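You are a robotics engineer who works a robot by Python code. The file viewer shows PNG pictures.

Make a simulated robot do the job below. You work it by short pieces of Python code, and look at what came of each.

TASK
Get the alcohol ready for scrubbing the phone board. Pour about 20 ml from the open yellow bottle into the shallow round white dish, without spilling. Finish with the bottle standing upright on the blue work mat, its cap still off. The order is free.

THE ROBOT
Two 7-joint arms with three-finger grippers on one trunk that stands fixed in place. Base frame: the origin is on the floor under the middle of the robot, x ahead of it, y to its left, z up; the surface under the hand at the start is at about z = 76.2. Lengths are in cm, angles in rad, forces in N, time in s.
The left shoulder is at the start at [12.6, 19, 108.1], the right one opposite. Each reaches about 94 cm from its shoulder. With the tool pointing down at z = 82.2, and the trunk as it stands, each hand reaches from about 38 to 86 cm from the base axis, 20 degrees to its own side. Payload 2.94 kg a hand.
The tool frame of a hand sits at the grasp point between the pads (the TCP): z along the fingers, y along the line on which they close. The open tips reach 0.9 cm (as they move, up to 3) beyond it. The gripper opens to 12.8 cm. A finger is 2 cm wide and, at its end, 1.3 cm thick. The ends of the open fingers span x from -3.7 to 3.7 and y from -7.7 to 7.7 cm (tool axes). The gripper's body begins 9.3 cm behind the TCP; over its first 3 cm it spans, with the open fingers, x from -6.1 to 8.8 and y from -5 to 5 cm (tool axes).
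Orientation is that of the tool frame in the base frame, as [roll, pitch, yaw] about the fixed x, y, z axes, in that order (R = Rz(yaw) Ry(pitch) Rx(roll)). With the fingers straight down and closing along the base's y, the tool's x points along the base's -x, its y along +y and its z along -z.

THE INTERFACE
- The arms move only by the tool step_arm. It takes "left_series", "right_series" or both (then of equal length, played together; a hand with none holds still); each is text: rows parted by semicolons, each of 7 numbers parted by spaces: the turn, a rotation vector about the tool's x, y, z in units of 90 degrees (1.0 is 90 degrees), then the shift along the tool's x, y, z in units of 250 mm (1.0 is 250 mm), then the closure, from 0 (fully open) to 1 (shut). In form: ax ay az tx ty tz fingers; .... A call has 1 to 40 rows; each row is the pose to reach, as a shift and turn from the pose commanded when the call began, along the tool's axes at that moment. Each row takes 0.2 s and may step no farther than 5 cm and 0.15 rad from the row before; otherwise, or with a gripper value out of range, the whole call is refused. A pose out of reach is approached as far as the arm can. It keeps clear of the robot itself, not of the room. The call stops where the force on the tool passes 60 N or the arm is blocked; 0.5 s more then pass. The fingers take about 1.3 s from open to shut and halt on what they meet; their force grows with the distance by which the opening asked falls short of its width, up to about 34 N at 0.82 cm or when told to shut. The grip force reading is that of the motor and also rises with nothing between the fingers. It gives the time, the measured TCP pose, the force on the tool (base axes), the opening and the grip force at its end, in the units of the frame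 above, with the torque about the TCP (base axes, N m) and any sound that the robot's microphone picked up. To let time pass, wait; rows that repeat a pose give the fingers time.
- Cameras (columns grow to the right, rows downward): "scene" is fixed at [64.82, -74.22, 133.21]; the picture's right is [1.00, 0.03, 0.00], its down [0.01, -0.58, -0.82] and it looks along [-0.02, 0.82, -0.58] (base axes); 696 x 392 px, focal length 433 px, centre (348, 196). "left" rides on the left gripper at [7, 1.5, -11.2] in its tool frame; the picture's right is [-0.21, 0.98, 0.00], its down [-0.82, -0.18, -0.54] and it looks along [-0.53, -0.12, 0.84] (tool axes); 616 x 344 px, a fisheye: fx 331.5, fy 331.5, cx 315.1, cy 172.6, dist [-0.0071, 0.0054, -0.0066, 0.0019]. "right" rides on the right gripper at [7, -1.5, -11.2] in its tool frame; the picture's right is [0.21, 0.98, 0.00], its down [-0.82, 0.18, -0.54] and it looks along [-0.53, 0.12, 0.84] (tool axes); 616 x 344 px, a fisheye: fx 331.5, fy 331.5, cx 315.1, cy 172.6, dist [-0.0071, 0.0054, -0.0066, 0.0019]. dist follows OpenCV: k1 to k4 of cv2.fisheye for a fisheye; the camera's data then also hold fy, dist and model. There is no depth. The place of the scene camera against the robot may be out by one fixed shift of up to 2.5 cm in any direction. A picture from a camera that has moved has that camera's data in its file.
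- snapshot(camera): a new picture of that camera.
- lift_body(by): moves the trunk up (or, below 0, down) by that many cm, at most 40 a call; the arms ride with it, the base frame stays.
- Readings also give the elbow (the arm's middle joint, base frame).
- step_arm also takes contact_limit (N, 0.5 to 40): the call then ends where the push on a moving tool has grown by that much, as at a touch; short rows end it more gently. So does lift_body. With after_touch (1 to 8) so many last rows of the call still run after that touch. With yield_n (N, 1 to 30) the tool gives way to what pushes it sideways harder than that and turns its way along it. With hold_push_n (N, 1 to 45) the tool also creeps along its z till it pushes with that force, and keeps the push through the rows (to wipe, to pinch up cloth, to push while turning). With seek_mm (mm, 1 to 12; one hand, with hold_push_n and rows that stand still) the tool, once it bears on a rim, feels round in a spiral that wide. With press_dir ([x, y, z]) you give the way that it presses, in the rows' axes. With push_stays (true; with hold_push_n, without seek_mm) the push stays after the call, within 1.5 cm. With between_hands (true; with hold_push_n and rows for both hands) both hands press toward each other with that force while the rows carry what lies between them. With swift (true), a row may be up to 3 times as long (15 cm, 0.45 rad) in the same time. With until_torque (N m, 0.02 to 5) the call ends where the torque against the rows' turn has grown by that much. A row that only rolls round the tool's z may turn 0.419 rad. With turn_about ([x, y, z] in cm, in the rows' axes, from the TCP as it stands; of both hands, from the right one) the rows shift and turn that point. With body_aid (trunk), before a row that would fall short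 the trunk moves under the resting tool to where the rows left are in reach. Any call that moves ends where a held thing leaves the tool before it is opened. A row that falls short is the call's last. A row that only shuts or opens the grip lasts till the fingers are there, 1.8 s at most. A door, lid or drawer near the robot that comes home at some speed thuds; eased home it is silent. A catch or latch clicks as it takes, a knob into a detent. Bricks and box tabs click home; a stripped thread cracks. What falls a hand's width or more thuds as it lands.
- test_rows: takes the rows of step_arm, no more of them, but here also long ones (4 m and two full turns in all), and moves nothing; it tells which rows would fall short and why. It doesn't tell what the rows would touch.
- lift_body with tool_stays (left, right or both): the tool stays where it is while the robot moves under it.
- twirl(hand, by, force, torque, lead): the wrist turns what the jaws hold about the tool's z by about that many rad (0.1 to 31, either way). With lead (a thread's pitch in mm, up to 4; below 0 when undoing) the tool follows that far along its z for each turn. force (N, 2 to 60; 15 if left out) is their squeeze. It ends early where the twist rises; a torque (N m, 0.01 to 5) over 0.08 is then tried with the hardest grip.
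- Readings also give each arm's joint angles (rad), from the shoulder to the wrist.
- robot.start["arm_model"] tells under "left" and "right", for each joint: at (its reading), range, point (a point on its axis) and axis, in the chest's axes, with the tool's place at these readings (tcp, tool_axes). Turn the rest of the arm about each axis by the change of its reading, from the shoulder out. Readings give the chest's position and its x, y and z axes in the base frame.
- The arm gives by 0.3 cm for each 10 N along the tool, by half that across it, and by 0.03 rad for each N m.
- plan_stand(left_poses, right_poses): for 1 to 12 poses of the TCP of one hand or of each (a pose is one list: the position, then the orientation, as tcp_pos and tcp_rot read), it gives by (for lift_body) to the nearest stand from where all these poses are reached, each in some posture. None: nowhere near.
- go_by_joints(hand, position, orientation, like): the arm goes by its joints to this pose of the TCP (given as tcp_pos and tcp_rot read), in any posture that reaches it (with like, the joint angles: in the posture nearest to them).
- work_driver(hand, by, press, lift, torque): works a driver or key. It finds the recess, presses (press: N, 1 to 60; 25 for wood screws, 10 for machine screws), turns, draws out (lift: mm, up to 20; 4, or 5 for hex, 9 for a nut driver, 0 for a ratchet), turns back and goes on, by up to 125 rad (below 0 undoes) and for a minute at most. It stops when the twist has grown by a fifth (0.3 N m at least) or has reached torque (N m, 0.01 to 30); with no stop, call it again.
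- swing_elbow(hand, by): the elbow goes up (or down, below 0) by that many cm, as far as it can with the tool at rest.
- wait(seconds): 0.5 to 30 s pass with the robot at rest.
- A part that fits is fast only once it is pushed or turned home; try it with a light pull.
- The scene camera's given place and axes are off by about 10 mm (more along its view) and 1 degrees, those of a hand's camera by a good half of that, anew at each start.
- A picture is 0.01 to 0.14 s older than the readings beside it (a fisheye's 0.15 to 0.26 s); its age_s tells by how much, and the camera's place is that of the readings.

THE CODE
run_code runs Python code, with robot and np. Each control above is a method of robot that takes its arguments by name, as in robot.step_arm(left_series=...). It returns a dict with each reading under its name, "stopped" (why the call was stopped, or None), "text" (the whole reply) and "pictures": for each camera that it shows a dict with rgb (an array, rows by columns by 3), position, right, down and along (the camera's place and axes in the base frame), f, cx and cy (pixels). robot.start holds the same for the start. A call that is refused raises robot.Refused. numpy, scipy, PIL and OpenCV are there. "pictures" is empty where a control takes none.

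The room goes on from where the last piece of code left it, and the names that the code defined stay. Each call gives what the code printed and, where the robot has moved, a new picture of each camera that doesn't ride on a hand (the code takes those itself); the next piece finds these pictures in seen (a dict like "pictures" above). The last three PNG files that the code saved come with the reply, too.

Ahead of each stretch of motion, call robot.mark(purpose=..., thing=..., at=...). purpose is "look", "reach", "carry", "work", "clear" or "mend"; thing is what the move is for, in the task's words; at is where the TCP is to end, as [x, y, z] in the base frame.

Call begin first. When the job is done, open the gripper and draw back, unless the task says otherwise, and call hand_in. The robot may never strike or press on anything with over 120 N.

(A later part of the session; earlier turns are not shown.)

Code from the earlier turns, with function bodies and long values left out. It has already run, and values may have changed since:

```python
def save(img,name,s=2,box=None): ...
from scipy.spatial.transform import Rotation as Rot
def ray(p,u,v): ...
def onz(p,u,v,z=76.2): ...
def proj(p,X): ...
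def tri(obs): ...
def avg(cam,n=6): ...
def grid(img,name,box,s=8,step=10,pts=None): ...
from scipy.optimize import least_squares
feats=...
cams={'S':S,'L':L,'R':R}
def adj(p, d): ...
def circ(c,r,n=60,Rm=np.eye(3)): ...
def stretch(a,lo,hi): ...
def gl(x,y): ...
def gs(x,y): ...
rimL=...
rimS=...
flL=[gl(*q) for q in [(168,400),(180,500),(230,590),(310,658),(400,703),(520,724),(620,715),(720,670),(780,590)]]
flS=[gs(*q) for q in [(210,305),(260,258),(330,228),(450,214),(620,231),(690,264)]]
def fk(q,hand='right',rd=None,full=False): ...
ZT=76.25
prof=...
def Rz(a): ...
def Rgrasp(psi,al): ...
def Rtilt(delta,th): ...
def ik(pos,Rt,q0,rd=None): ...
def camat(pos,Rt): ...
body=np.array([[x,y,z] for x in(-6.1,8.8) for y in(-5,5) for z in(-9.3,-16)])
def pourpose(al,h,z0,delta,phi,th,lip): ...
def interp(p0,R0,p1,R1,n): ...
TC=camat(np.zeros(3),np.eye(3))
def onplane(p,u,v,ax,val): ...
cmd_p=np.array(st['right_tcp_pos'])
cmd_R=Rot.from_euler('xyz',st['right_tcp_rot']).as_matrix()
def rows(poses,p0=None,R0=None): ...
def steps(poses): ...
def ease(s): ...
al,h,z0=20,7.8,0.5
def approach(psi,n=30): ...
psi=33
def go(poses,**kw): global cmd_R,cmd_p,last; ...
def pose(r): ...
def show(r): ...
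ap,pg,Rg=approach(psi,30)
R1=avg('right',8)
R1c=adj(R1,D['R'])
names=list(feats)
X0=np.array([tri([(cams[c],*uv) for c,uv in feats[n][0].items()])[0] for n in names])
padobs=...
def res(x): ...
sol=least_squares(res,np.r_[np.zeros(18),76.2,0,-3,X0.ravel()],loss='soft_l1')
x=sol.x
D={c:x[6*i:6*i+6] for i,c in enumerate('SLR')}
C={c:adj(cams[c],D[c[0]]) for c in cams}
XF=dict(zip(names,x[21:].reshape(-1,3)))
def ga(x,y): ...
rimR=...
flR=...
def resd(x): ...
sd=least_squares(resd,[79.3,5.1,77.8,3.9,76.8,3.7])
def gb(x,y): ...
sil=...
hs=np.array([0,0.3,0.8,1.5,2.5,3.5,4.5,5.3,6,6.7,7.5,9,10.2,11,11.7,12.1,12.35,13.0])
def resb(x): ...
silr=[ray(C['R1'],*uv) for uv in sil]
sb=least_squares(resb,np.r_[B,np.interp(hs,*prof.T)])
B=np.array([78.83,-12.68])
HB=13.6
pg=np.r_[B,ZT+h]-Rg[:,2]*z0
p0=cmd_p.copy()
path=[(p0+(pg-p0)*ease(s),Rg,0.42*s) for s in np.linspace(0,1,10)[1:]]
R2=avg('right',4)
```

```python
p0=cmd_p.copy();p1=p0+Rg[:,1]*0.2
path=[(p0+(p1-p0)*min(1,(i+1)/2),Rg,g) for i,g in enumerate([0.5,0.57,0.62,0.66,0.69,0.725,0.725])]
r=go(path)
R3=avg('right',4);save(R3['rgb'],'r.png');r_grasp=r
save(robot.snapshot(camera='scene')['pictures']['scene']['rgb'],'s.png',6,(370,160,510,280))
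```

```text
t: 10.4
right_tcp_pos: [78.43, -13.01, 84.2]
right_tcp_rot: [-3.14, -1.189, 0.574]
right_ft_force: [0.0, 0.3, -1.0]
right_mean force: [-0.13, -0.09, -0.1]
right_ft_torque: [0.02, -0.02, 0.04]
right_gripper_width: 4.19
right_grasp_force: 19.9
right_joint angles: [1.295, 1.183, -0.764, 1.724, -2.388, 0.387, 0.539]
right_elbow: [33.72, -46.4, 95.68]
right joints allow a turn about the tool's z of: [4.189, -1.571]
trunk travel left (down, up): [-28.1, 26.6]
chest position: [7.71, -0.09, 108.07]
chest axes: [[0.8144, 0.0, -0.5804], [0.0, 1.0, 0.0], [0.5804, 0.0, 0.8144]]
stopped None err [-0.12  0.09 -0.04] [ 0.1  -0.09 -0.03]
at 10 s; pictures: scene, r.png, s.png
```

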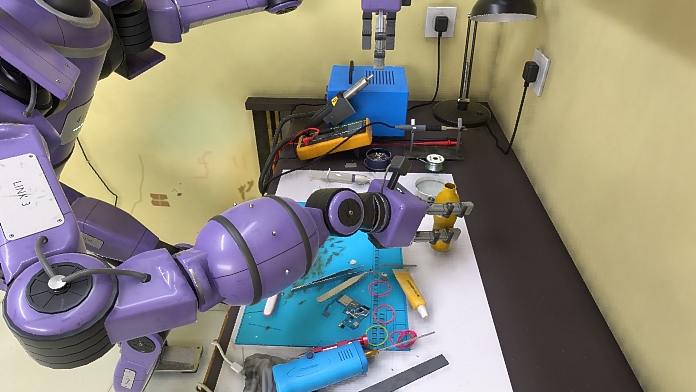

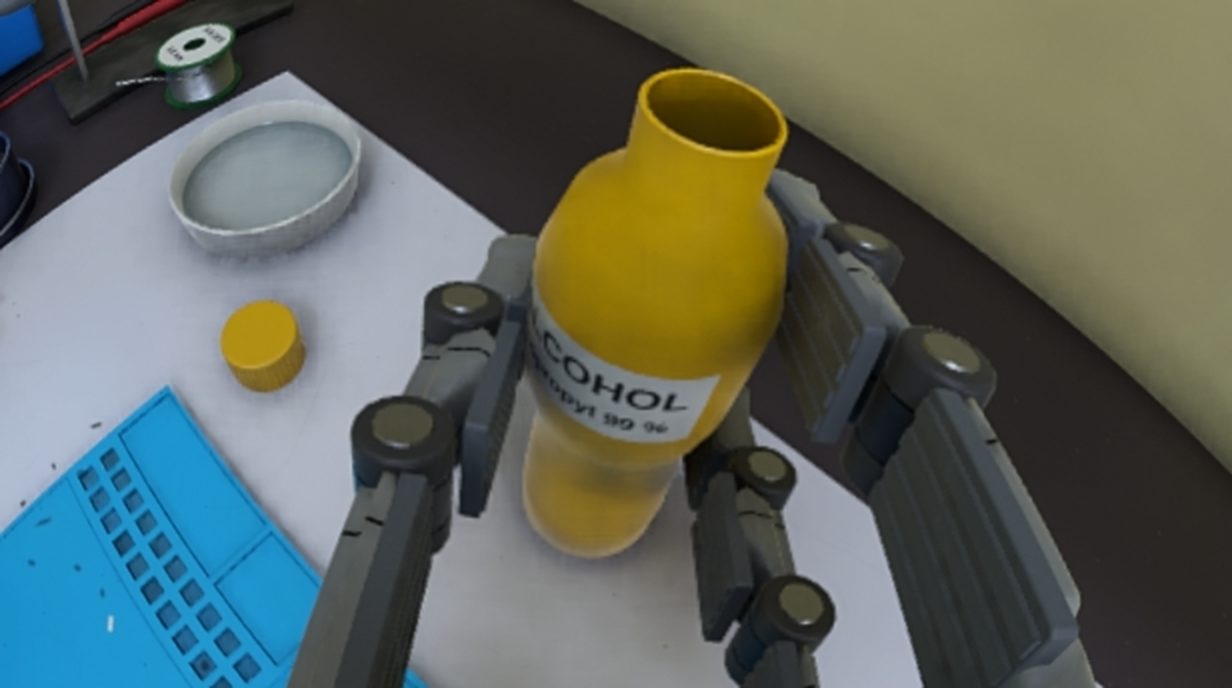

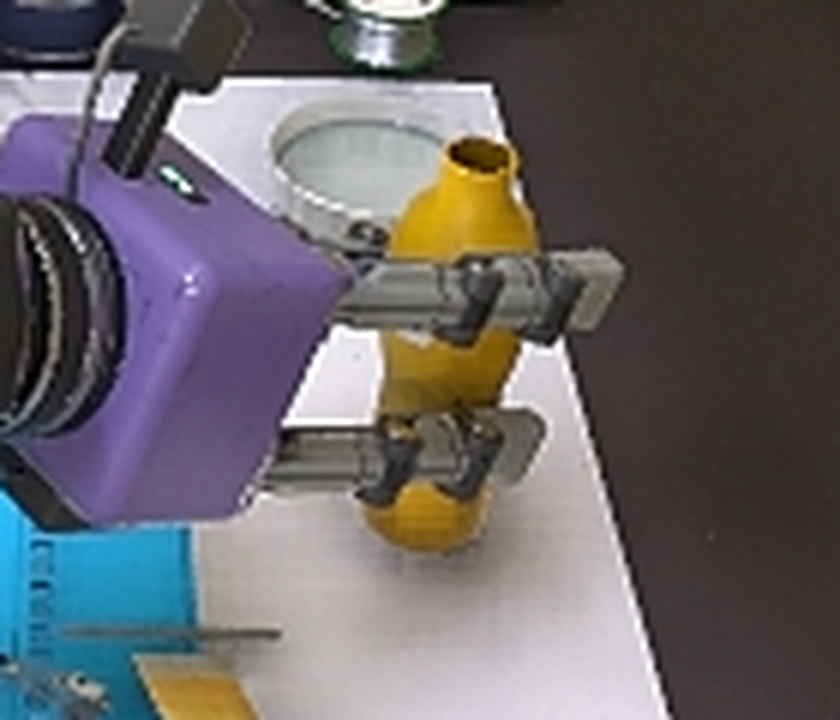

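```python
prof=np.r_[np.c_[hs,sb.x[2:]],[[13.6,1.08]]];prof[:,1]-=0.03
TCc=adj(TC,D['R'])
pG,RG=pose(r_grasp)
print('mouth tri',tri([(adj(R2,D['R']),362,62.5),(C['R1'],333.4,40),(C['L'],75.5,248.5),(C['S'],449.3,185.5)]))
mt=RG.T@(onz(adj(R3,D['R']),356.3,55.5,ZT+HB)-pG);print('mouth tool',mt,'axis',RG.T@[0,0,1])
g_=np.arange(-2.3,2.3,0.05)+0.025;hh=np.arange(0.15,HB,0.05)+0.025
GX,GY,GH=np.meshgrid(g_,g_,hh,indexing='ij')
ins=np.hypot(GX,GY)<np.interp(GH,*prof.T)-0.09
vx,vh=GX[ins],GH[ins];dv=0.05**3
def Vret(th,head=0):
    t=np.radians(th);return (((vh-HB)*np.cos(t)-(vx-0.96)*np.sin(t))<head).sum()*dv
print('total',ins.sum()*dv,[(t,round(Vret(t),1)) for t in [30,40,50,55,60,65,70,72,74,76,78,80,82,84,86,88,90,92,95,100]])
grid(stretch(R3['rgb'],60,220),'a.png',(75,30,195,140),9)
```

```text
mouth tri (array([ 78.89, -12.76,  89.85]), [array([-5.4, -4.8]), array([1.9, 0.5]), array([-0.5, -0.2]), array([0.2, 0.6])])
mouth tool [ 5.41 -0.03 -1.69] axis [ 0.93 -0.   -0.37]
total 134.87500000000003 [(30, np.float64(133.3)), (40, np.float64(132.3)), (50, np.float64(129.3)), (55, np.float64(126.5)), (60, np.float64(122.7)), (65, np.float64(117.3)), (70, np.float64(109.9)), (72, np.float64(106.3)), (74, np.float64(102.0)), (76, np.float64(96.6)), (78, np.float64(89.2)), (80, np.float64(79.6)), (82, np.float64(68.7)), (84, np.float64(57.4)), (86, np.float64(46.0)), (88, np.float64(35.0)), (90, np.float64(25.1)), (92, np.float64(15.7)), (95, np.float64(7.3)), (100, np.float64(2.5))]
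at 10 s; pictures: a.png
```

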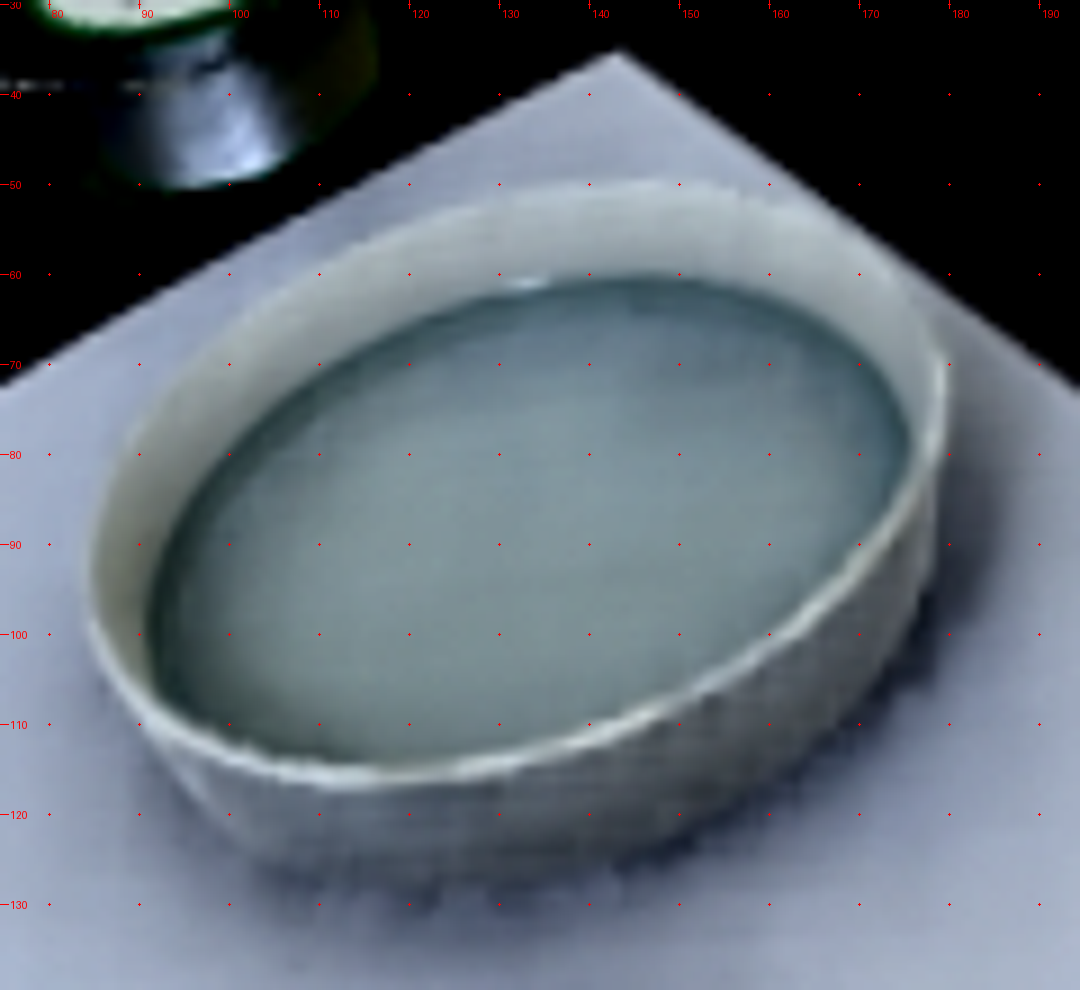

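```python
def g3(x,y): return (75+x/9-.5,30+y/9-.5)
rimR3=[g3(*q) for q in [(92,560),(97,640),(150,715),(240,760),(340,779),(480,768),(640,722),(740,665),(820,600),(890,520),(932,440),(938,370),(890,270),(800,210),(670,185),(520,198),(380,243),(260,315),(160,415)]]
flR3=[g3(*q) for q in [(146,640),(163,550),(230,445),(330,360),(440,305),(620,274),(720,283),(810,315),(880,375),(908,435)]]
C['R3']=adj(R3,D['R'])
def fitc(cam,pts,z):
    Q=np.array([onz(cam,u,v,z)[:2] for u,v in pts])
    s=least_squares(lambda x:np.linalg.norm(Q-x[:2],axis=1)-x[2],[79,5,4]);return s.x,np.std(s.fun)
for c,rp,fp in [('R3',rimR3,flR3),('R1',rimR,flR),('L',rimL,flL),('S',rimS,flS)]:
    for z in (77.7,78.0):
        cc,e=fitc(C[c],rp,z)
        s=least_squares(lambda x:[np.linalg.norm(onz(C[c],u,v,x[0])[:2]-cc[:2])-x[1] for u,v in fp],[77,3.5])
        print(c,z,cc,round(e,3),'grey',s.x,np.std(s.fun).round(3))
DISH=np.array([79.45,5.25])
at=RG.T@[0,0,1]
delta,phi=110,55
Rup=Rz(delta-phi-psi)@RG
dt=Rup.T@Rz(delta)[:,0]
lt=mt+dt*0.98
e1=dt;e2=np.cross(at,e1)
bpts=np.vstack([circ(mt-at*(HB-hh_),np.interp(hh_,*prof.T),16,np.c_[e1,e2,at]) for hh_ in np.arange(0,HB,0.4)])
fpts=np.array([[x_,y_,z_] for x_,y_ in[(-3.7,3.4),(3.7,3.4),(-3.7,1.8),(-1,-3.4),(1,-3.4)] for z_ in(2.9,0)]+[[x_,-4.1,z_] for x_ in(-1.3,1.3) for z_ in(-1.5,-5,-8)])
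def clear(p,Rm):
    out=[]
    for Q in (bpts,fpts,body):
        W=p+Q@Rm.T;gz=np.full(len(W),ZT)
        gz[np.linalg.norm(W[:,:2]-DISH,axis=1)<4.8]=78.0
        gz[np.linalg.norm(W[:,:2]-XF['cap'][:2],axis=1)<2.2]=77.7
        out.append((W[:,2]-gz).min())
    return np.array(out)
def lipz(th): return np.interp(th,[40,50,55,60,65,70,75,80,85,95],[89,87.1,86.1,85.1,84.1,83.1,82.3,81.7,81.3,81.0])
def PP(th,g=0.725):
    Rm=Rtilt(delta,th)@Rup
    return (np.r_[DISH-Rz(delta)[:2,0]*1.0,lipz(th)]-Rm@lt,Rm,g)
for th in [50,55,60,65,70,75,80,85,90,95]: print(th,PP(th)[0],clear(*PP(th)[:2]))
def carry(n=24,thE=55):
    out=[];p0=cmd_p.copy();R0=cmd_R.copy();pE=PP(thE)[0]
    rv=Rot.from_matrix(Rup@R0.T).as_rotvec()
    for s in np.linspace(0,1,n+1)[1:]:
        e=ease(s);c1=p0+[0,0,4.5];c2=pE+[0,-2,2.5]
        p=(1-e)**3*p0+3*e*(1-e)**2*c1+3*e*e*(1-e)*c2+e**3*pE
        out.append((p,Rtilt(delta,thE*ease((s-0.2)/0.8))@Rot.from_rotvec(rv*ease((s-0.1)/0.8)).as_matrix()@R0,0.725))
    return out
cp=carry();print(steps(cp),np.array([clear(*q[:2]) for q in cp]).T)
print(robot.test_rows(right_series=rows(cp+[PP(t) for t in range(60,96,5)]))['text'])
```

```text
R3 77.7 [79.42  5.35  4.09] 0.054 grey [76.89  3.74] 0.029
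R3 78.0 [79.28  4.98  4.02] 0.053 grey [77.21  3.68] 0.028
R1 77.7 [79.78  5.82  4.19] 0.049 grey [76.89  3.72] 0.044
R1 78.0 [79.58  5.46  4.13] 0.048 grey [77.2   3.67] 0.043
L 77.7 [79.66  5.02  4.11] 0.056 grey [76.88  3.72] 0.086
L 78.0 [79.49  5.17  4.08] 0.055 grey [77.19  3.69] 0.085
S 77.7 [79.48  5.66  3.97] 0.041 grey [76.95  3.62] 0.084
S 78.0 [79.39  5.21  3.95] 0.041 grey [77.25  3.6 ] 0.083
50 [81.22 -0.64 84.43] [1.71 2.85 8.42]
55 [81.29 -0.84 83.89] [1.58 2.08 8.14]
60 [81.35 -1.   83.36] [1.51 1.35 7.88]
65 [81.39 -1.12 82.85] [1.49 2.02 7.62]
70 [81.42 -1.2  82.35] [1.53 1.54 7.37]
75 [81.44 -1.24 82.05] [1.81 1.3  7.31]
80 [81.44 -1.24 81.95] [1.81 1.21 6.72]
85 [81.42 -1.2  82.06] [1.77 1.27 5.8 ]
90 [81.39 -1.12 82.4 ] [1.93 1.61 5.13]
95 [81.35 -1.   82.74] [2.1  1.98 4.46]
(np.float64(1.103370307505089), 0.07984548930758789) [[0.1  0.29 0.58 0.92 1.3  1.65 1.95 2.18 2.33 2.4  2.41 2.36 2.26 2.15 2.02 1.9  1.8  1.72 1.67 1.63 1.6  1.58 1.58 1.58]
 [3.54 3.73 4.01 4.36 4.74 5.12 5.49 5.81 6.08 6.28 6.4  6.46 6.46 6.4  5.96 5.46 4.97 3.87 3.36 2.92 2.57 2.3  2.14 2.08]
 [5.88 6.07 6.36 6.7  7.08 7.43 7.72 7.95 8.11 8.22 8.29 8.32 8.32 8.32 8.31 8.31 8.31 8.32 8.31 8.3  8.26 8.2  8.16 8.14]]
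right hand would fall short: row 30, 31, 32 (row 30: the arm would meet the robot's body; short by 0.1 cm and 0.07 rad; another posture of the arm reaches the last pose; with body_aid the robot looks for a place from which the rows are in reach)
at 10 s; pictures: scene
```

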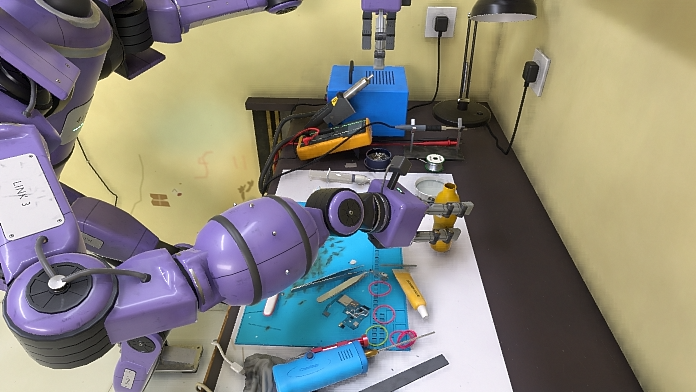

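```python
def setup(d_,f_):
    global delta,phi,Rup,dt,lt
    delta,phi=d_,f_
    Rup=Rz(delta-phi-psi)@RG;dt=Rup.T@Rz(delta)[:,0];lt=mt+dt*0.98
for d_,f_ in [(100,55),(110,45),(120,55),(120,50),(130,55),(130,60),(140,60),(120,45)]:
    setup(d_,f_)
    path=carry()+[PP(t) for t in range(60,101,5)]
    print(d_,f_,robot.test_rows(right_series=rows(path))['text'][:150])
    q=last['right_joint angles']
    for i,(p_,R_,g) in enumerate(path):
        q,e=ik(p_,R_,q)
        if i in(23,29): print('  ',i,q,round(e,3),fk(q,full=True)[2][[3,5]].ravel(),clear(p_,R_))
```

```text
100 55 right hand would fall short: row 29, 30, 31, 32, 33 (row 29: the arm would meet the robot's body; short by 0.2 cm and 0.122 rad; another posture of th
   23 [ 1.82  0.89 -1.2   1.62 -2.53  1.09  0.1 ] 0.0 [ 45.55 -33.38 101.39  62.38  -4.21  99.33] [1.58 2.08 8.14]
   29 [ 1.93  0.73 -1.42  1.53 -2.7   1.39 -0.05] 0.0 [ 47.75 -27.2  102.28  61.1    3.01  95.43] [1.77 1.27 5.8 ]
110 45 right hand would fall short: row 31, 32, 33 (row 31: the arm would meet the robot's body; short by 0.2 cm and 0.07 rad; another posture of the arm rea
   23 [ 2.01  0.94 -1.43  1.47 -2.03  0.81 -0.33] 0.0 [ 46.15 -33.53 107.35  67.24  -7.79 101.79] [1.6  2.1  9.84]
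   29 [ 2.1   0.78 -1.61  1.48 -2.39  1.13 -0.25] 0.0 [ 48.17 -27.53 108.2   64.23   0.48  98.43] [1.8  1.3  7.13]
120 55 right hand would fall short: row 32, 33 (row 32: the arm would meet the robot's body; short by 0.5 cm and 0.122 rad; another posture of the arm reache
   23 [ 1.96  0.97 -1.42  1.5  -2.18  0.64 -0.29] 0.0 [ 45.48 -34.87 106.09  66.64  -9.48  99.33] [1.58 2.08 8.14]
   29 [ 1.99  0.86 -1.54  1.55 -2.66  0.96 -0.21] 0.0 [ 46.97 -31.15 105.25  62.98  -3.13  95.43] [1.77 1.27 5.8 ]
120 50 right hand would fall short: row 33 (row 33: the arm would meet the robot's body; short by 0.7 cm and 0.14 rad; another posture of the arm reaches the
   23 [ 2.03  0.96 -1.5   1.44 -1.96  0.63 -0.47] 0.0 [ 45.95 -34.   107.93  68.13  -9.66 100.61] [1.58 2.08 9.  ]
   29 [ 2.08  0.85 -1.63  1.52 -2.5   0.94 -0.27] 0.0 [ 47.5  -29.95 107.85  64.08  -2.65  96.99] [1.78 1.27 6.46]
130 55 right hand would fall short: row 33 (row 33: the arm would meet the robot's body; short by 0.4 cm and 0.087 rad; another posture of the arm reaches th
   23 [ 1.99  0.96 -1.47  1.38 -1.81  0.5  -0.74] 0.0 [ 45.75 -34.38 106.72  69.39 -11.48  99.33] [1.58 2.08 8.14]
   29 [ 1.97  0.9  -1.52  1.51 -2.61  0.76 -0.38] 0.0 [ 46.43 -32.54 105.08  64.68  -5.86  95.43] [1.77 1.27 5.8 ]
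130 60 right hand would fall short: row 32, 33 (row 32: joint 5 at its end (1 is at the shoulder); short by 0.4 cm and 0.087 rad; another posture of the arm 
   23 [ 1.99  0.98 -1.52  1.44 -2.05  0.43 -0.46] 0.0 [ 45.49 -34.94 106.92  67.97 -11.43  97.97] [1.58 2.11 7.27]
   29 [ 1.91  0.91 -1.48  1.54 -2.78  0.74 -0.26] 0.0 [ 45.92 -33.35 103.48  63.78  -6.43  93.78] [1.78 1.3  5.14]
140 60 every row is in reach
   23 [ 1.84  0.92 -1.23  1.29 -1.63  0.52 -1.16] 0.0 [ 45.22 -34.46 102.2   71.04 -13.16  97.97] [1.58 2.11 7.27]
   29 [ 1.76  0.9  -1.25  1.46 -2.6   0.58 -0.7 ] 0.0 [ 44.68 -34.43  99.6   66.04  -8.97  93.78] [1.78 1.3  5.14]
120 45 right hand would fall short: row 33 (row 33: the arm would meet the robot's body; short by 0.5 cm and 0.105 rad; another posture of the arm reaches th
   23 [ 2.05  0.94 -1.49  1.37 -1.77  0.68 -0.68] 0.0 [ 46.33 -33.15 108.35  69.69  -9.71 101.8 ] [1.6  2.1  9.84]
   29 [ 2.13  0.83 -1.67  1.47 -2.35  0.94 -0.38] 0.0 [ 47.83 -28.79 109.39  65.29  -2.09  98.43] [1.8  1.3  7.13]
at 10 s; pictures: scene
```

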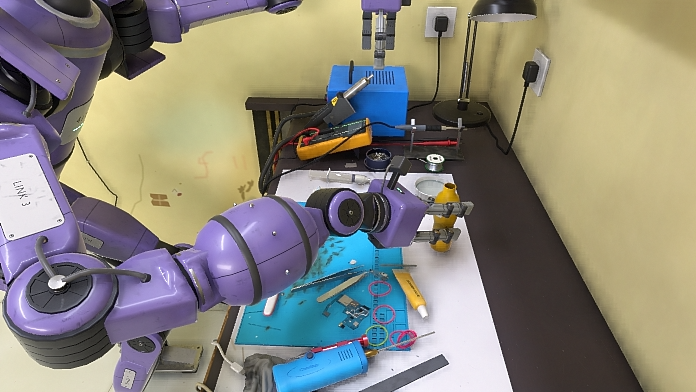

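```python
setup(130,55)
cp=carry(24,55);print(steps(cp),np.array([clear(*q[:2]) for q in cp])[5:].min(0))
robot.mark(purpose='carry',thing='open yellow bottle to the white dish',at=[float(v) for v in cp[-1][0]])
r=go(cp)
R4=avg('right',8);L4=avg('left',8)
save(R4['rgb'],'r.png');save(L4['rgb'],'l.png',4,(40,80,320,280))
```

```text
(np.float64(1.2448470077324052), 0.09280718232738516) [1.58 2.08 7.39]
t: 16.0
right_tcp_pos: [83.28, 0.07, 83.87]
right_tcp_rot: [2.345, -0.37, 1.933]
right_ft_force: [-0.4, 0.0, 0.0]
right_ft_torque: [0.06, 0.03, -0.02]
right_gripper_width: 4.19
right_grasp_force: 20.0
right_joint angles: [1.593, 0.778, -0.721, 1.368, -2.096, 0.909, -0.993]
right_elbow: [43.56, -32.47, 94.13]
right joints allow a turn about the tool's z of: [4.712, -0.698]
trunk travel left (down, up): [-28.1, 26.6]
chest position: [7.72, -0.09, 108.09]
chest axes: [[0.8144, 0.0, -0.5803], [0.0, 1.0, 0.0], [0.5803, 0.0, 0.8144]]
stopped None err [ 0.02 -0.09 -0.02] [ 0.13  0.33 -0.04]
at 16 s; pictures: scene, r.png, l.png
```

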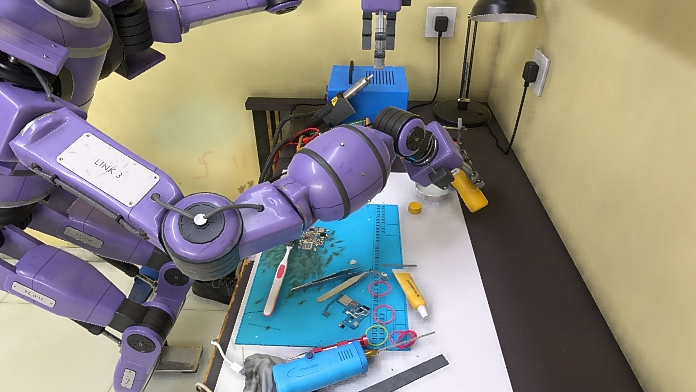

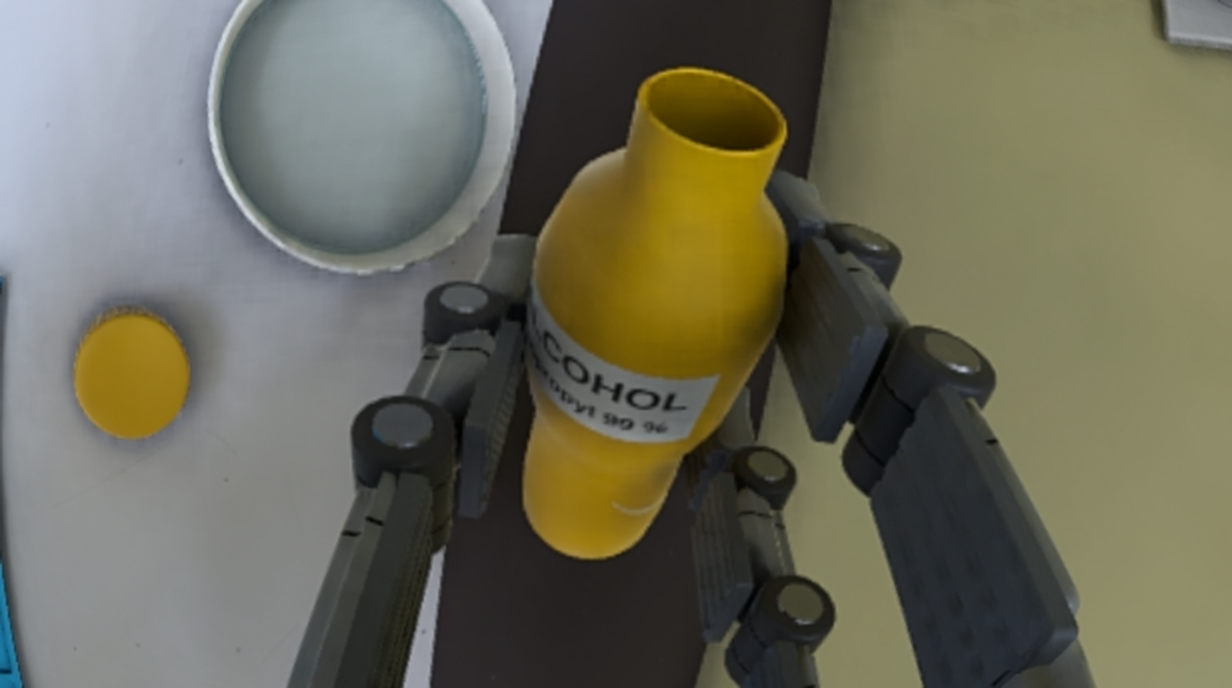

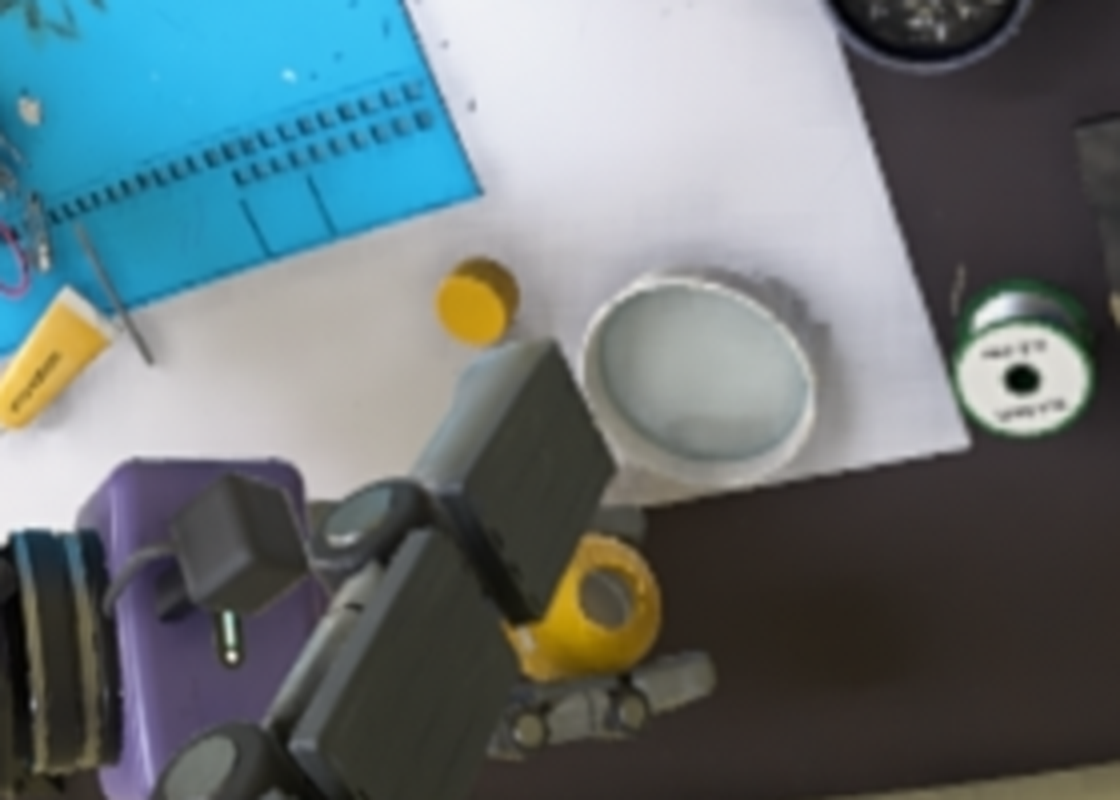

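```python
r55=last
w=robot.wait(seconds=5);print(w['text'])
grid(stretch(R4['rgb'],60,220),'a.png',(95,0,270,145),7)
grid(R4['rgb'],'b.png',(250,200,360,290),9)
grid(L4['rgb'],'c.png',(160,135,260,260),8)
p4,Rm4=pose(r55)
def bottlehit(u,v):
    d=ray(TCc,u,v);ts=np.arange(5,25,0.01);Q=TCc['position']+ts[:,None]*d
    hq=(Q-mt)@at+HB;rq=np.linalg.norm(np.cross(Q-mt,at),axis=1)
    k=np.where((rq<np.interp(hq,*prof.T))&(hq>0)&(hq<HB))[0][0];return Q[k],hq[k]
for uv in [(307,251),(316,255),(326,254)]:
    Q,hq=bottlehit(*uv);hd=(Rm4@(Q-lt))[2];print(hq,(Q-mt)@dt,hd,Vret(55,hd))
print('mouth L',proj(adj(L4,D['L']),p4+Rm4@mt))
```

```text
t: 21.0
left_tcp_pos: [66.63, 21.33, 101.58]
left_tcp_rot: [3.141, -0.001, -3.141]
left_ft_force: [0.5, -0.2, 0.6]
left_mean force: [0.12, 0.07, -0.07]
left_ft_torque: [0.0, 0.01, 0.01]
left_gripper_width: 12.81
left_grasp_force: 0.1
left_joint angles: [1.997, 1.148, -0.813, 1.442, 1.559, -2.011, 0.759]
left_elbow: [42.37, 39.86, 110.96]
right_tcp_pos: [83.28, 0.08, 83.88]
right_tcp_rot: [2.345, -0.37, 1.933]
right_ft_force: [-0.5, -0.6, 0.0]
right_mean force: [-0.01, 0.07, -0.58]
right_ft_torque: [0.02, 0.01, -0.01]
right_gripper_width: 4.19
right_grasp_force: 19.6
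right_joint angles: [1.593, 0.778, -0.721, 1.368, -2.096, 0.909, -0.993]
right_elbow: [43.56, -32.47, 94.13]
trunk travel left (down, up): [-28.1, 26.6]
chest position: [7.7, -0.09, 108.09]
chest axes: [[0.8145, 0.0, -0.5802], [0.0, 1.0, 0.0], [0.5802, 0.0, 0.8145]]
3.577645898262743 -1.5033371167284562 -3.763698828317051 56.050500000000014
2.3989464098692537 -1.8482419979166922 -4.165568954914168 48.53600000000001
Traceback (most recent call last):
  File "code20", line 13, in <module>
    Q,hq=bottlehit(*uv);hd=(Rm4@(Q-lt))[2];print(hq,(Q-mt)@dt,hd,Vret(55,hd))
         ~~~~~~~~~^^^^^
  File "code20", line 11, in bottlehit
    k=np.where((rq<np.interp(hq,*prof.T))&(hq>0)&(hq<HB))[0][0];return Q[k],hq[k]
      ~~~~~~~~~~~~~~~~~~~~~~~~~~~~~~~~~~~~~~~~~~~~~~~~~~~~~~^^^
IndexError: index 0 is out of bounds for axis 0 with size 0
at 21 s; pictures: scene, a.png, b.png, c.png
```

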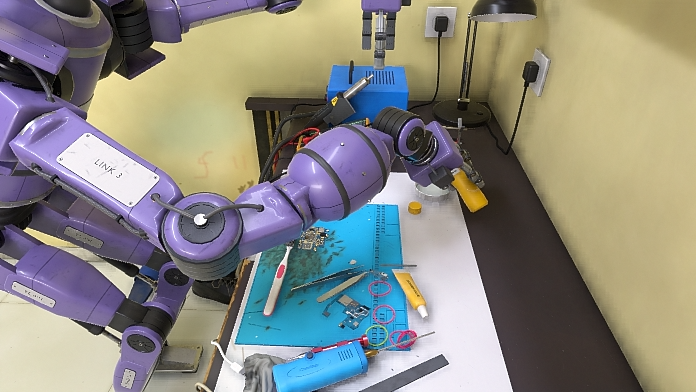

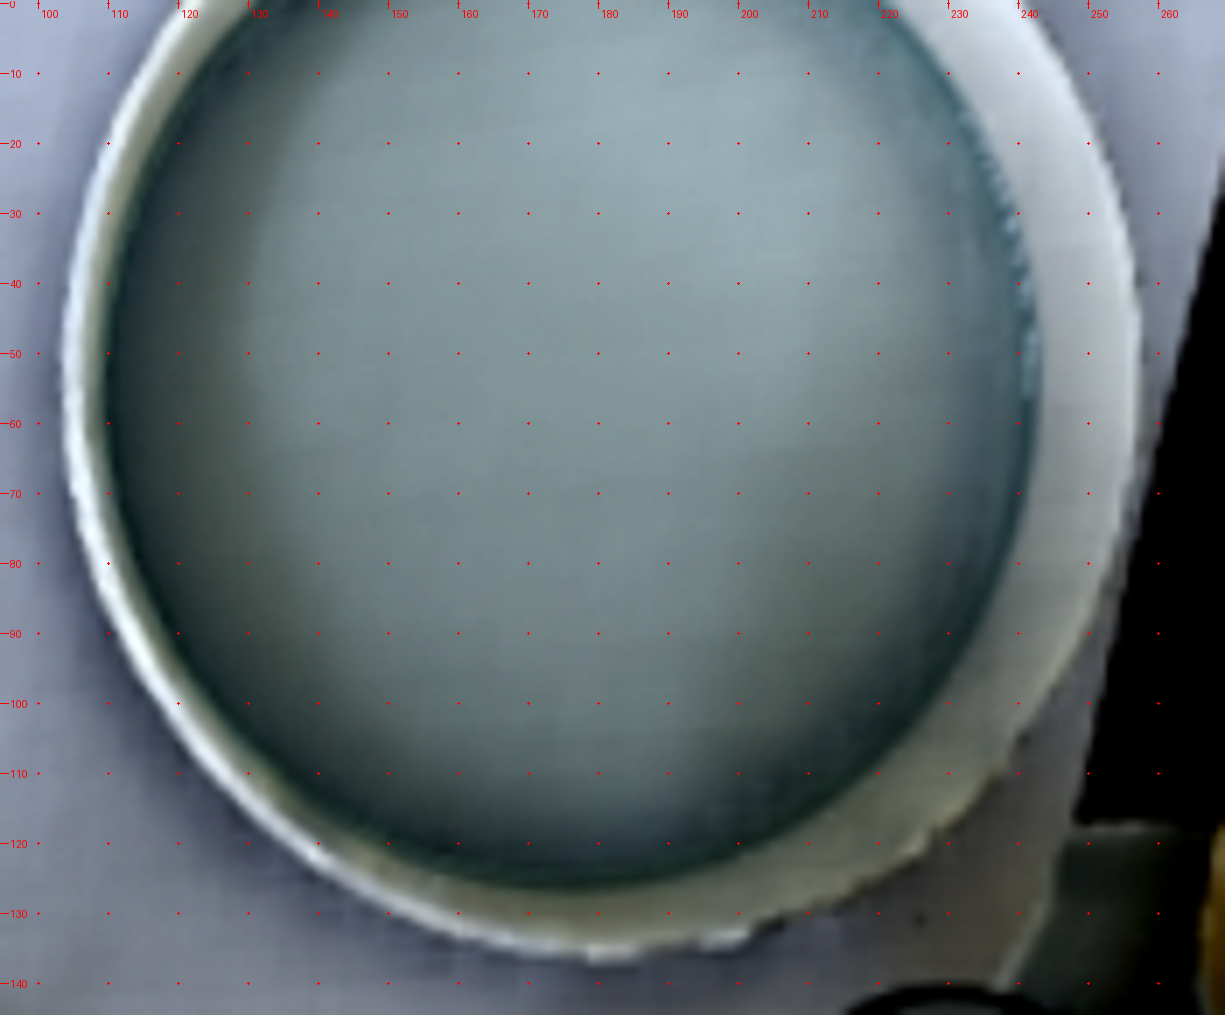

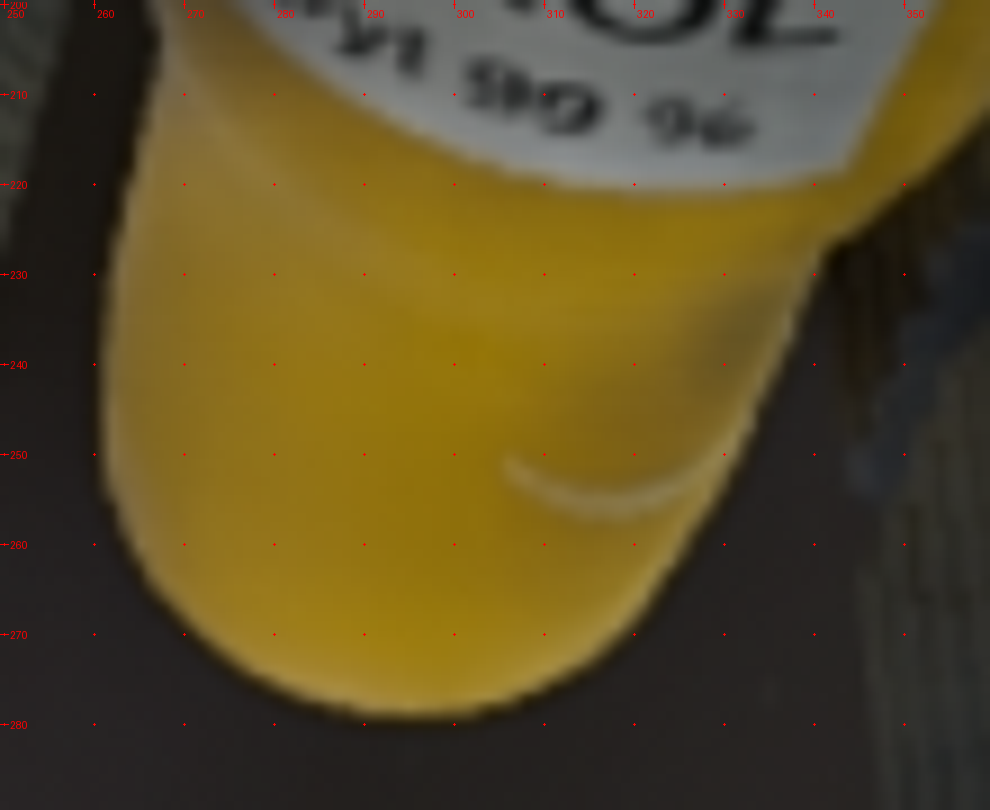

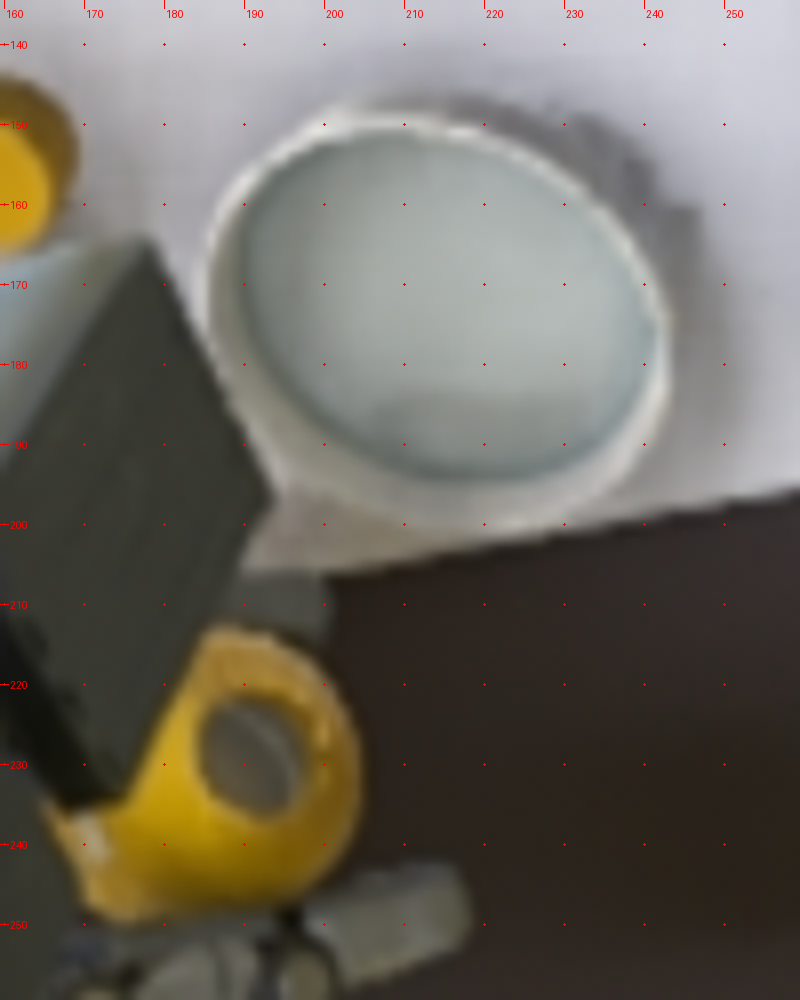

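```python
def g4(x,y): return (95+x/7-.5,0+y/7-.5)
rimR4=[g4(*q) for q in [(185,5),(125,115),(85,240),(70,380),(82,510),(125,640),(200,760),(315,853),(450,920),(610,951),(735,937),(915,846),(1040,705),(1115,530),(1136,350),(1098,160),(1020,10)]]
flR4=[g4(*q) for q in [(240,10),(160,130),(118,255),(104,390),(125,540),(195,700),(300,805),(430,868),(570,892),(730,862),(870,780),(970,655),(1030,500),(1041,350),(1000,170),(905,15)]]
C['R4']=adj(R4,D['R'])
for z in (77.7,77.85,78.0):
    cc,e=fitc(C['R4'],rimR4,z)
    s=least_squares(lambda x:[np.linalg.norm(onz(C['R4'],u,v,x[0])[:2]-cc[:2])-x[1] for u,v in flR4],[77,3.5])
    print(z,cc,round(e,3),'grey',s.x,np.std(s.fun).round(3))
print('lip',p4+Rm4@lt,'mouth L',proj(adj(L4,D['L']),p4+Rm4@mt))
def g5(x,y): return (250+x/9-.5,200+y/9-.5)
sil2=[g5(*q) for q in [(158,60),(130,190),(105,320),(103,450),(130,560),(200,650),(300,700),(420,718),(540,690),(630,620),(700,520),(760,410),(810,280),(880,215),(980,120)]]+[(u/2-.25,v/2-.25) for u,v in [(532,280),(540,235),(562,195),(590,163),(625,148),(633,115),(640,90),(665,71),(700,69),(745,82),(778,108),(788,133),(778,165),(767,190),(783,220),(788,260),(783,315),(752,380)]]
rays2=[ray(TCc,*uv) for uv in sil2]
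e1=dt;e2=np.cross(at,e1)
def resp(x):
    m=mt+x[:3];a=at+x[3]*e1+x[4]*e2;a/=np.linalg.norm(a)
    H=np.linspace(0,HB,200);rr=np.interp(H,prof[:,0],prof[:,1]+x[5:]);o=TCc['position'];r=[]
    for d in rays2:
        t=((H-HB)-(o-m)@a)/(d@a);Q=o+t[:,None]*d
        r.append((np.linalg.norm(np.cross(Q-m,a),axis=1)-rr).min()/0.03)
    return np.r_[r,x[:3]/0.3,x[3:5]/0.03,x[5:]/0.05]
sp=least_squares(resp,np.zeros(5+len(prof)));print(sp.x[:3],np.degrees(sp.x[3:5]),sp.x[5:],sp.cost)
m2=mt+sp.x[:3];a2=at+sp.x[3]*e1+sp.x[4]*e2;a2/=np.linalg.norm(a2);prof2=prof.copy();prof2[:,1]+=sp.x[5:]
def level(u,v,th):
    d=ray(TCc,u,v);ts=np.arange(5,25,0.01);Q=TCc['position']+ts[:,None]*d
    hq=(Q-m2)@a2+HB;rq=np.linalg.norm(np.cross(Q-m2,a2),axis=1)
    k=np.where((rq<np.interp(hq,*prof2.T))&(hq>0)&(hq<HB))[0]
    if not len(k): return None
    k=k[0];xx=(Q[k]-m2-a2*(hq[k]-HB))@dt;t=np.radians(th)
    hd=(hq[k]-HB)*np.cos(t)-(xx-0.96)*np.sin(t);return np.array([hq[k],xx,hd,Vret(th,hd)])
for uv in [(306,251),(311,254),(317,255.3),(323,254.5)]: print(level(*uv,55))
```

```text
77.7 [79.51  4.88  4.13] 0.021 grey [76.93  3.77] 0.022
77.85 [79.45  4.84  4.09] 0.021 grey [77.09  3.73] 0.021
78.0 [79.39  4.8   4.04] 0.02 grey [77.25  3.69] 0.021
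lip [80.13  4.39 86.11] mouth L [[189.3  229.24]]
[ 0.05  0.02 -0.39] [ 1.16 -0.4 ] [-0.    0.02 -0.   -0.02  0.    0.02  0.03  0.01  0.   -0.01 -0.    0.01 -0.01  0.   -0.05 -0.    0.01  0.02 -0.  ] 6.938946940486031
[ 4.59 -1.23 -3.37 63.57]
[ 4.25 -1.44 -3.4  63.14]
[ 3.93 -1.65 -3.41 62.9 ]
[ 3.67 -1.81 -3.43 62.58]
at 21 s; pictures: none, as the robot has not moved
```

```python
DISH=np.array([79.5,5.1])
TH=55
def tilt(th1,n,hold=0):
    global TH
    path=[PP(TH+(th1-TH)*ease(s)) for s in np.linspace(0,1,n+1)[1:]]+[PP(th1)]*hold
    r=go(path);TH=th1
    p,Rm=pose(r);print('tilt',np.degrees(np.arccos((Rm@at)[2])),'lip',p+Rm@lt);return r
robot.mark(purpose='work',thing='pour alcohol from the yellow bottle into the white dish',at=[float(v) for v in PP(86.5)[0]])
r=tilt(79,16)
R5=avg('right',8);L5=avg('left',8)
save(R5['rgb'],'r.png');grid(L5['rgb'],'c.png',(160,135,260,240),8)
```

```text
t: 24.2
right_tcp_pos: [83.7, -0.28, 81.92]
right_tcp_rot: [2.207, 0.028, 1.958]
right_ft_force: [0.0, -0.6, -0.6]
right_ft_torque: [-0.02, -0.01, 0.03]
right_gripper_width: 4.19
right_grasp_force: 19.7
right_joint angles: [1.578, 0.768, -0.846, 1.482, -2.567, 0.927, -0.885]
right_elbow: [43.58, -32.13, 93.08]
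right joints allow a turn about the tool's z of: [4.363, -0.349]
trunk travel left (down, up): [-28.1, 26.6]
chest position: [7.7, -0.09, 108.09]
chest axes: [[0.8145, 0.0, -0.5802], [0.0, 1.0, 0.0], [0.5802, 0.0, 0.8145]]
stopped None err [ 0.11  0.05 -0.05] [ 0.21  0.12 -0.01]
tilt 78.76537891237375 lip [80.25  4.38 81.79]
at 25 s; pictures: scene, r.png, c.png
```

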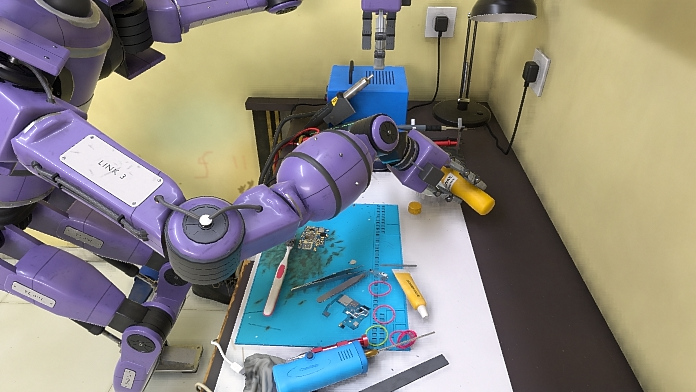

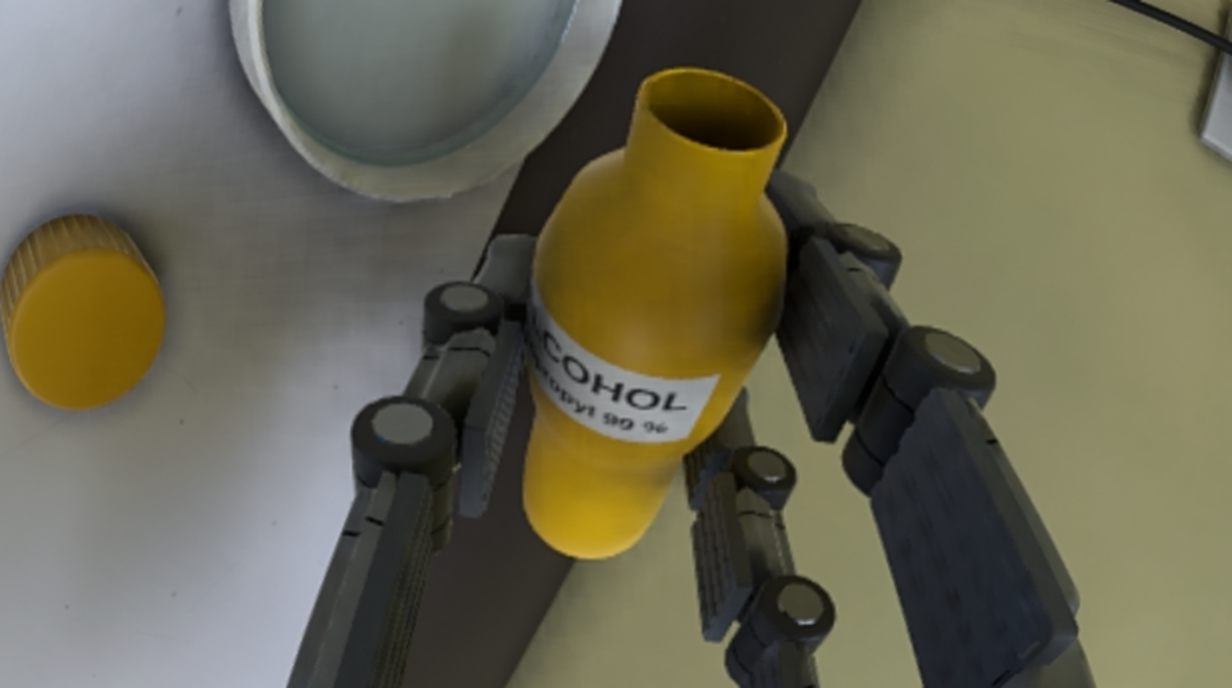

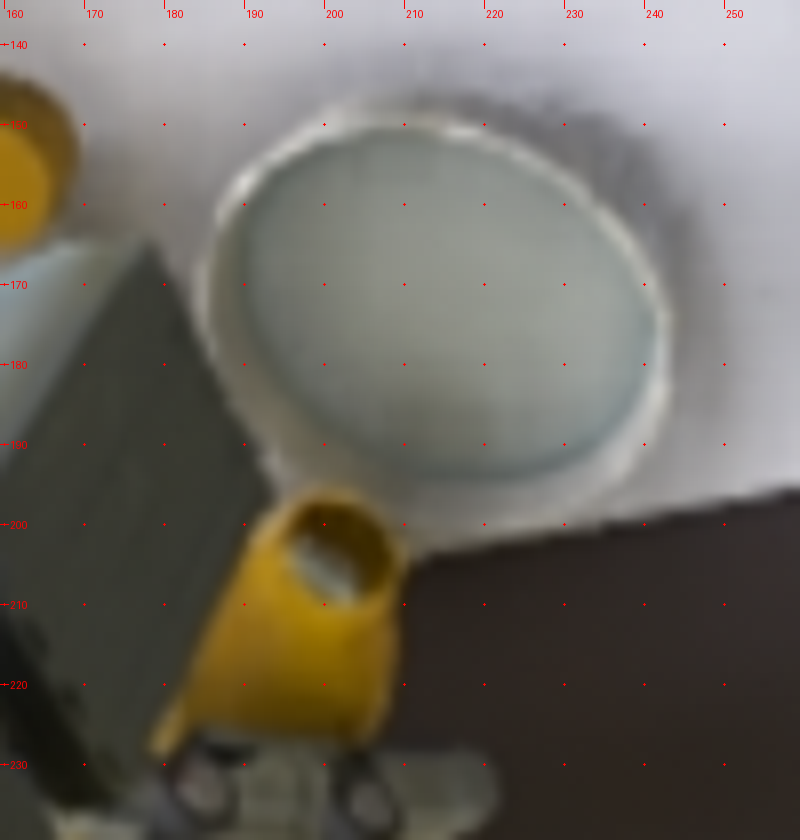

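```python
w0=robot.wait(seconds=15);print(w0['right_mean force'],w0['left_mean force'])
r5=w0
r=tilt(83,7)
def look(n=4):
    a=avg('right',n);b=avg('left',n)
    grid(stretch(a['rgb'],20,170),'r.png',(100,0,410,130),4,20);grid(b['rgb'],'c.png',(160,135,260,240),8);return a,b
R6,L6=look()
```

```text
[0.07, 0.04, -0.72] [0.0, 0.02, -0.01]
t: 41.3
right_tcp_pos: [83.35, -0.25, 81.9]
right_tcp_rot: [2.189, 0.101, 1.956]
right_ft_force: [0.2, 0.4, -1.2]
right_ft_torque: [-0.02, -0.01, -0.02]
right_gripper_width: 4.19
right_grasp_force: 19.7
right_joint angles: [1.58, 0.763, -0.867, 1.501, -2.648, 0.949, -0.873]
right_elbow: [43.42, -31.57, 92.87]
right joints allow a turn about the tool's z of: [4.363, -0.349]
trunk travel left (down, up): [-28.1, 26.6]
chest position: [7.7, -0.09, 108.09]
chest axes: [[0.8145, 0.0, -0.5801], [0.0, 1.0, 0.0], [0.5801, 0.0, 0.8145]]
stopped None err [-0.22  0.06 -0.12] [-0.21  0.16 -0.07]
tilt 83.0622200465426 lip [79.92  4.39 81.34]
at 42 s; pictures: scene, r.png, c.png
```

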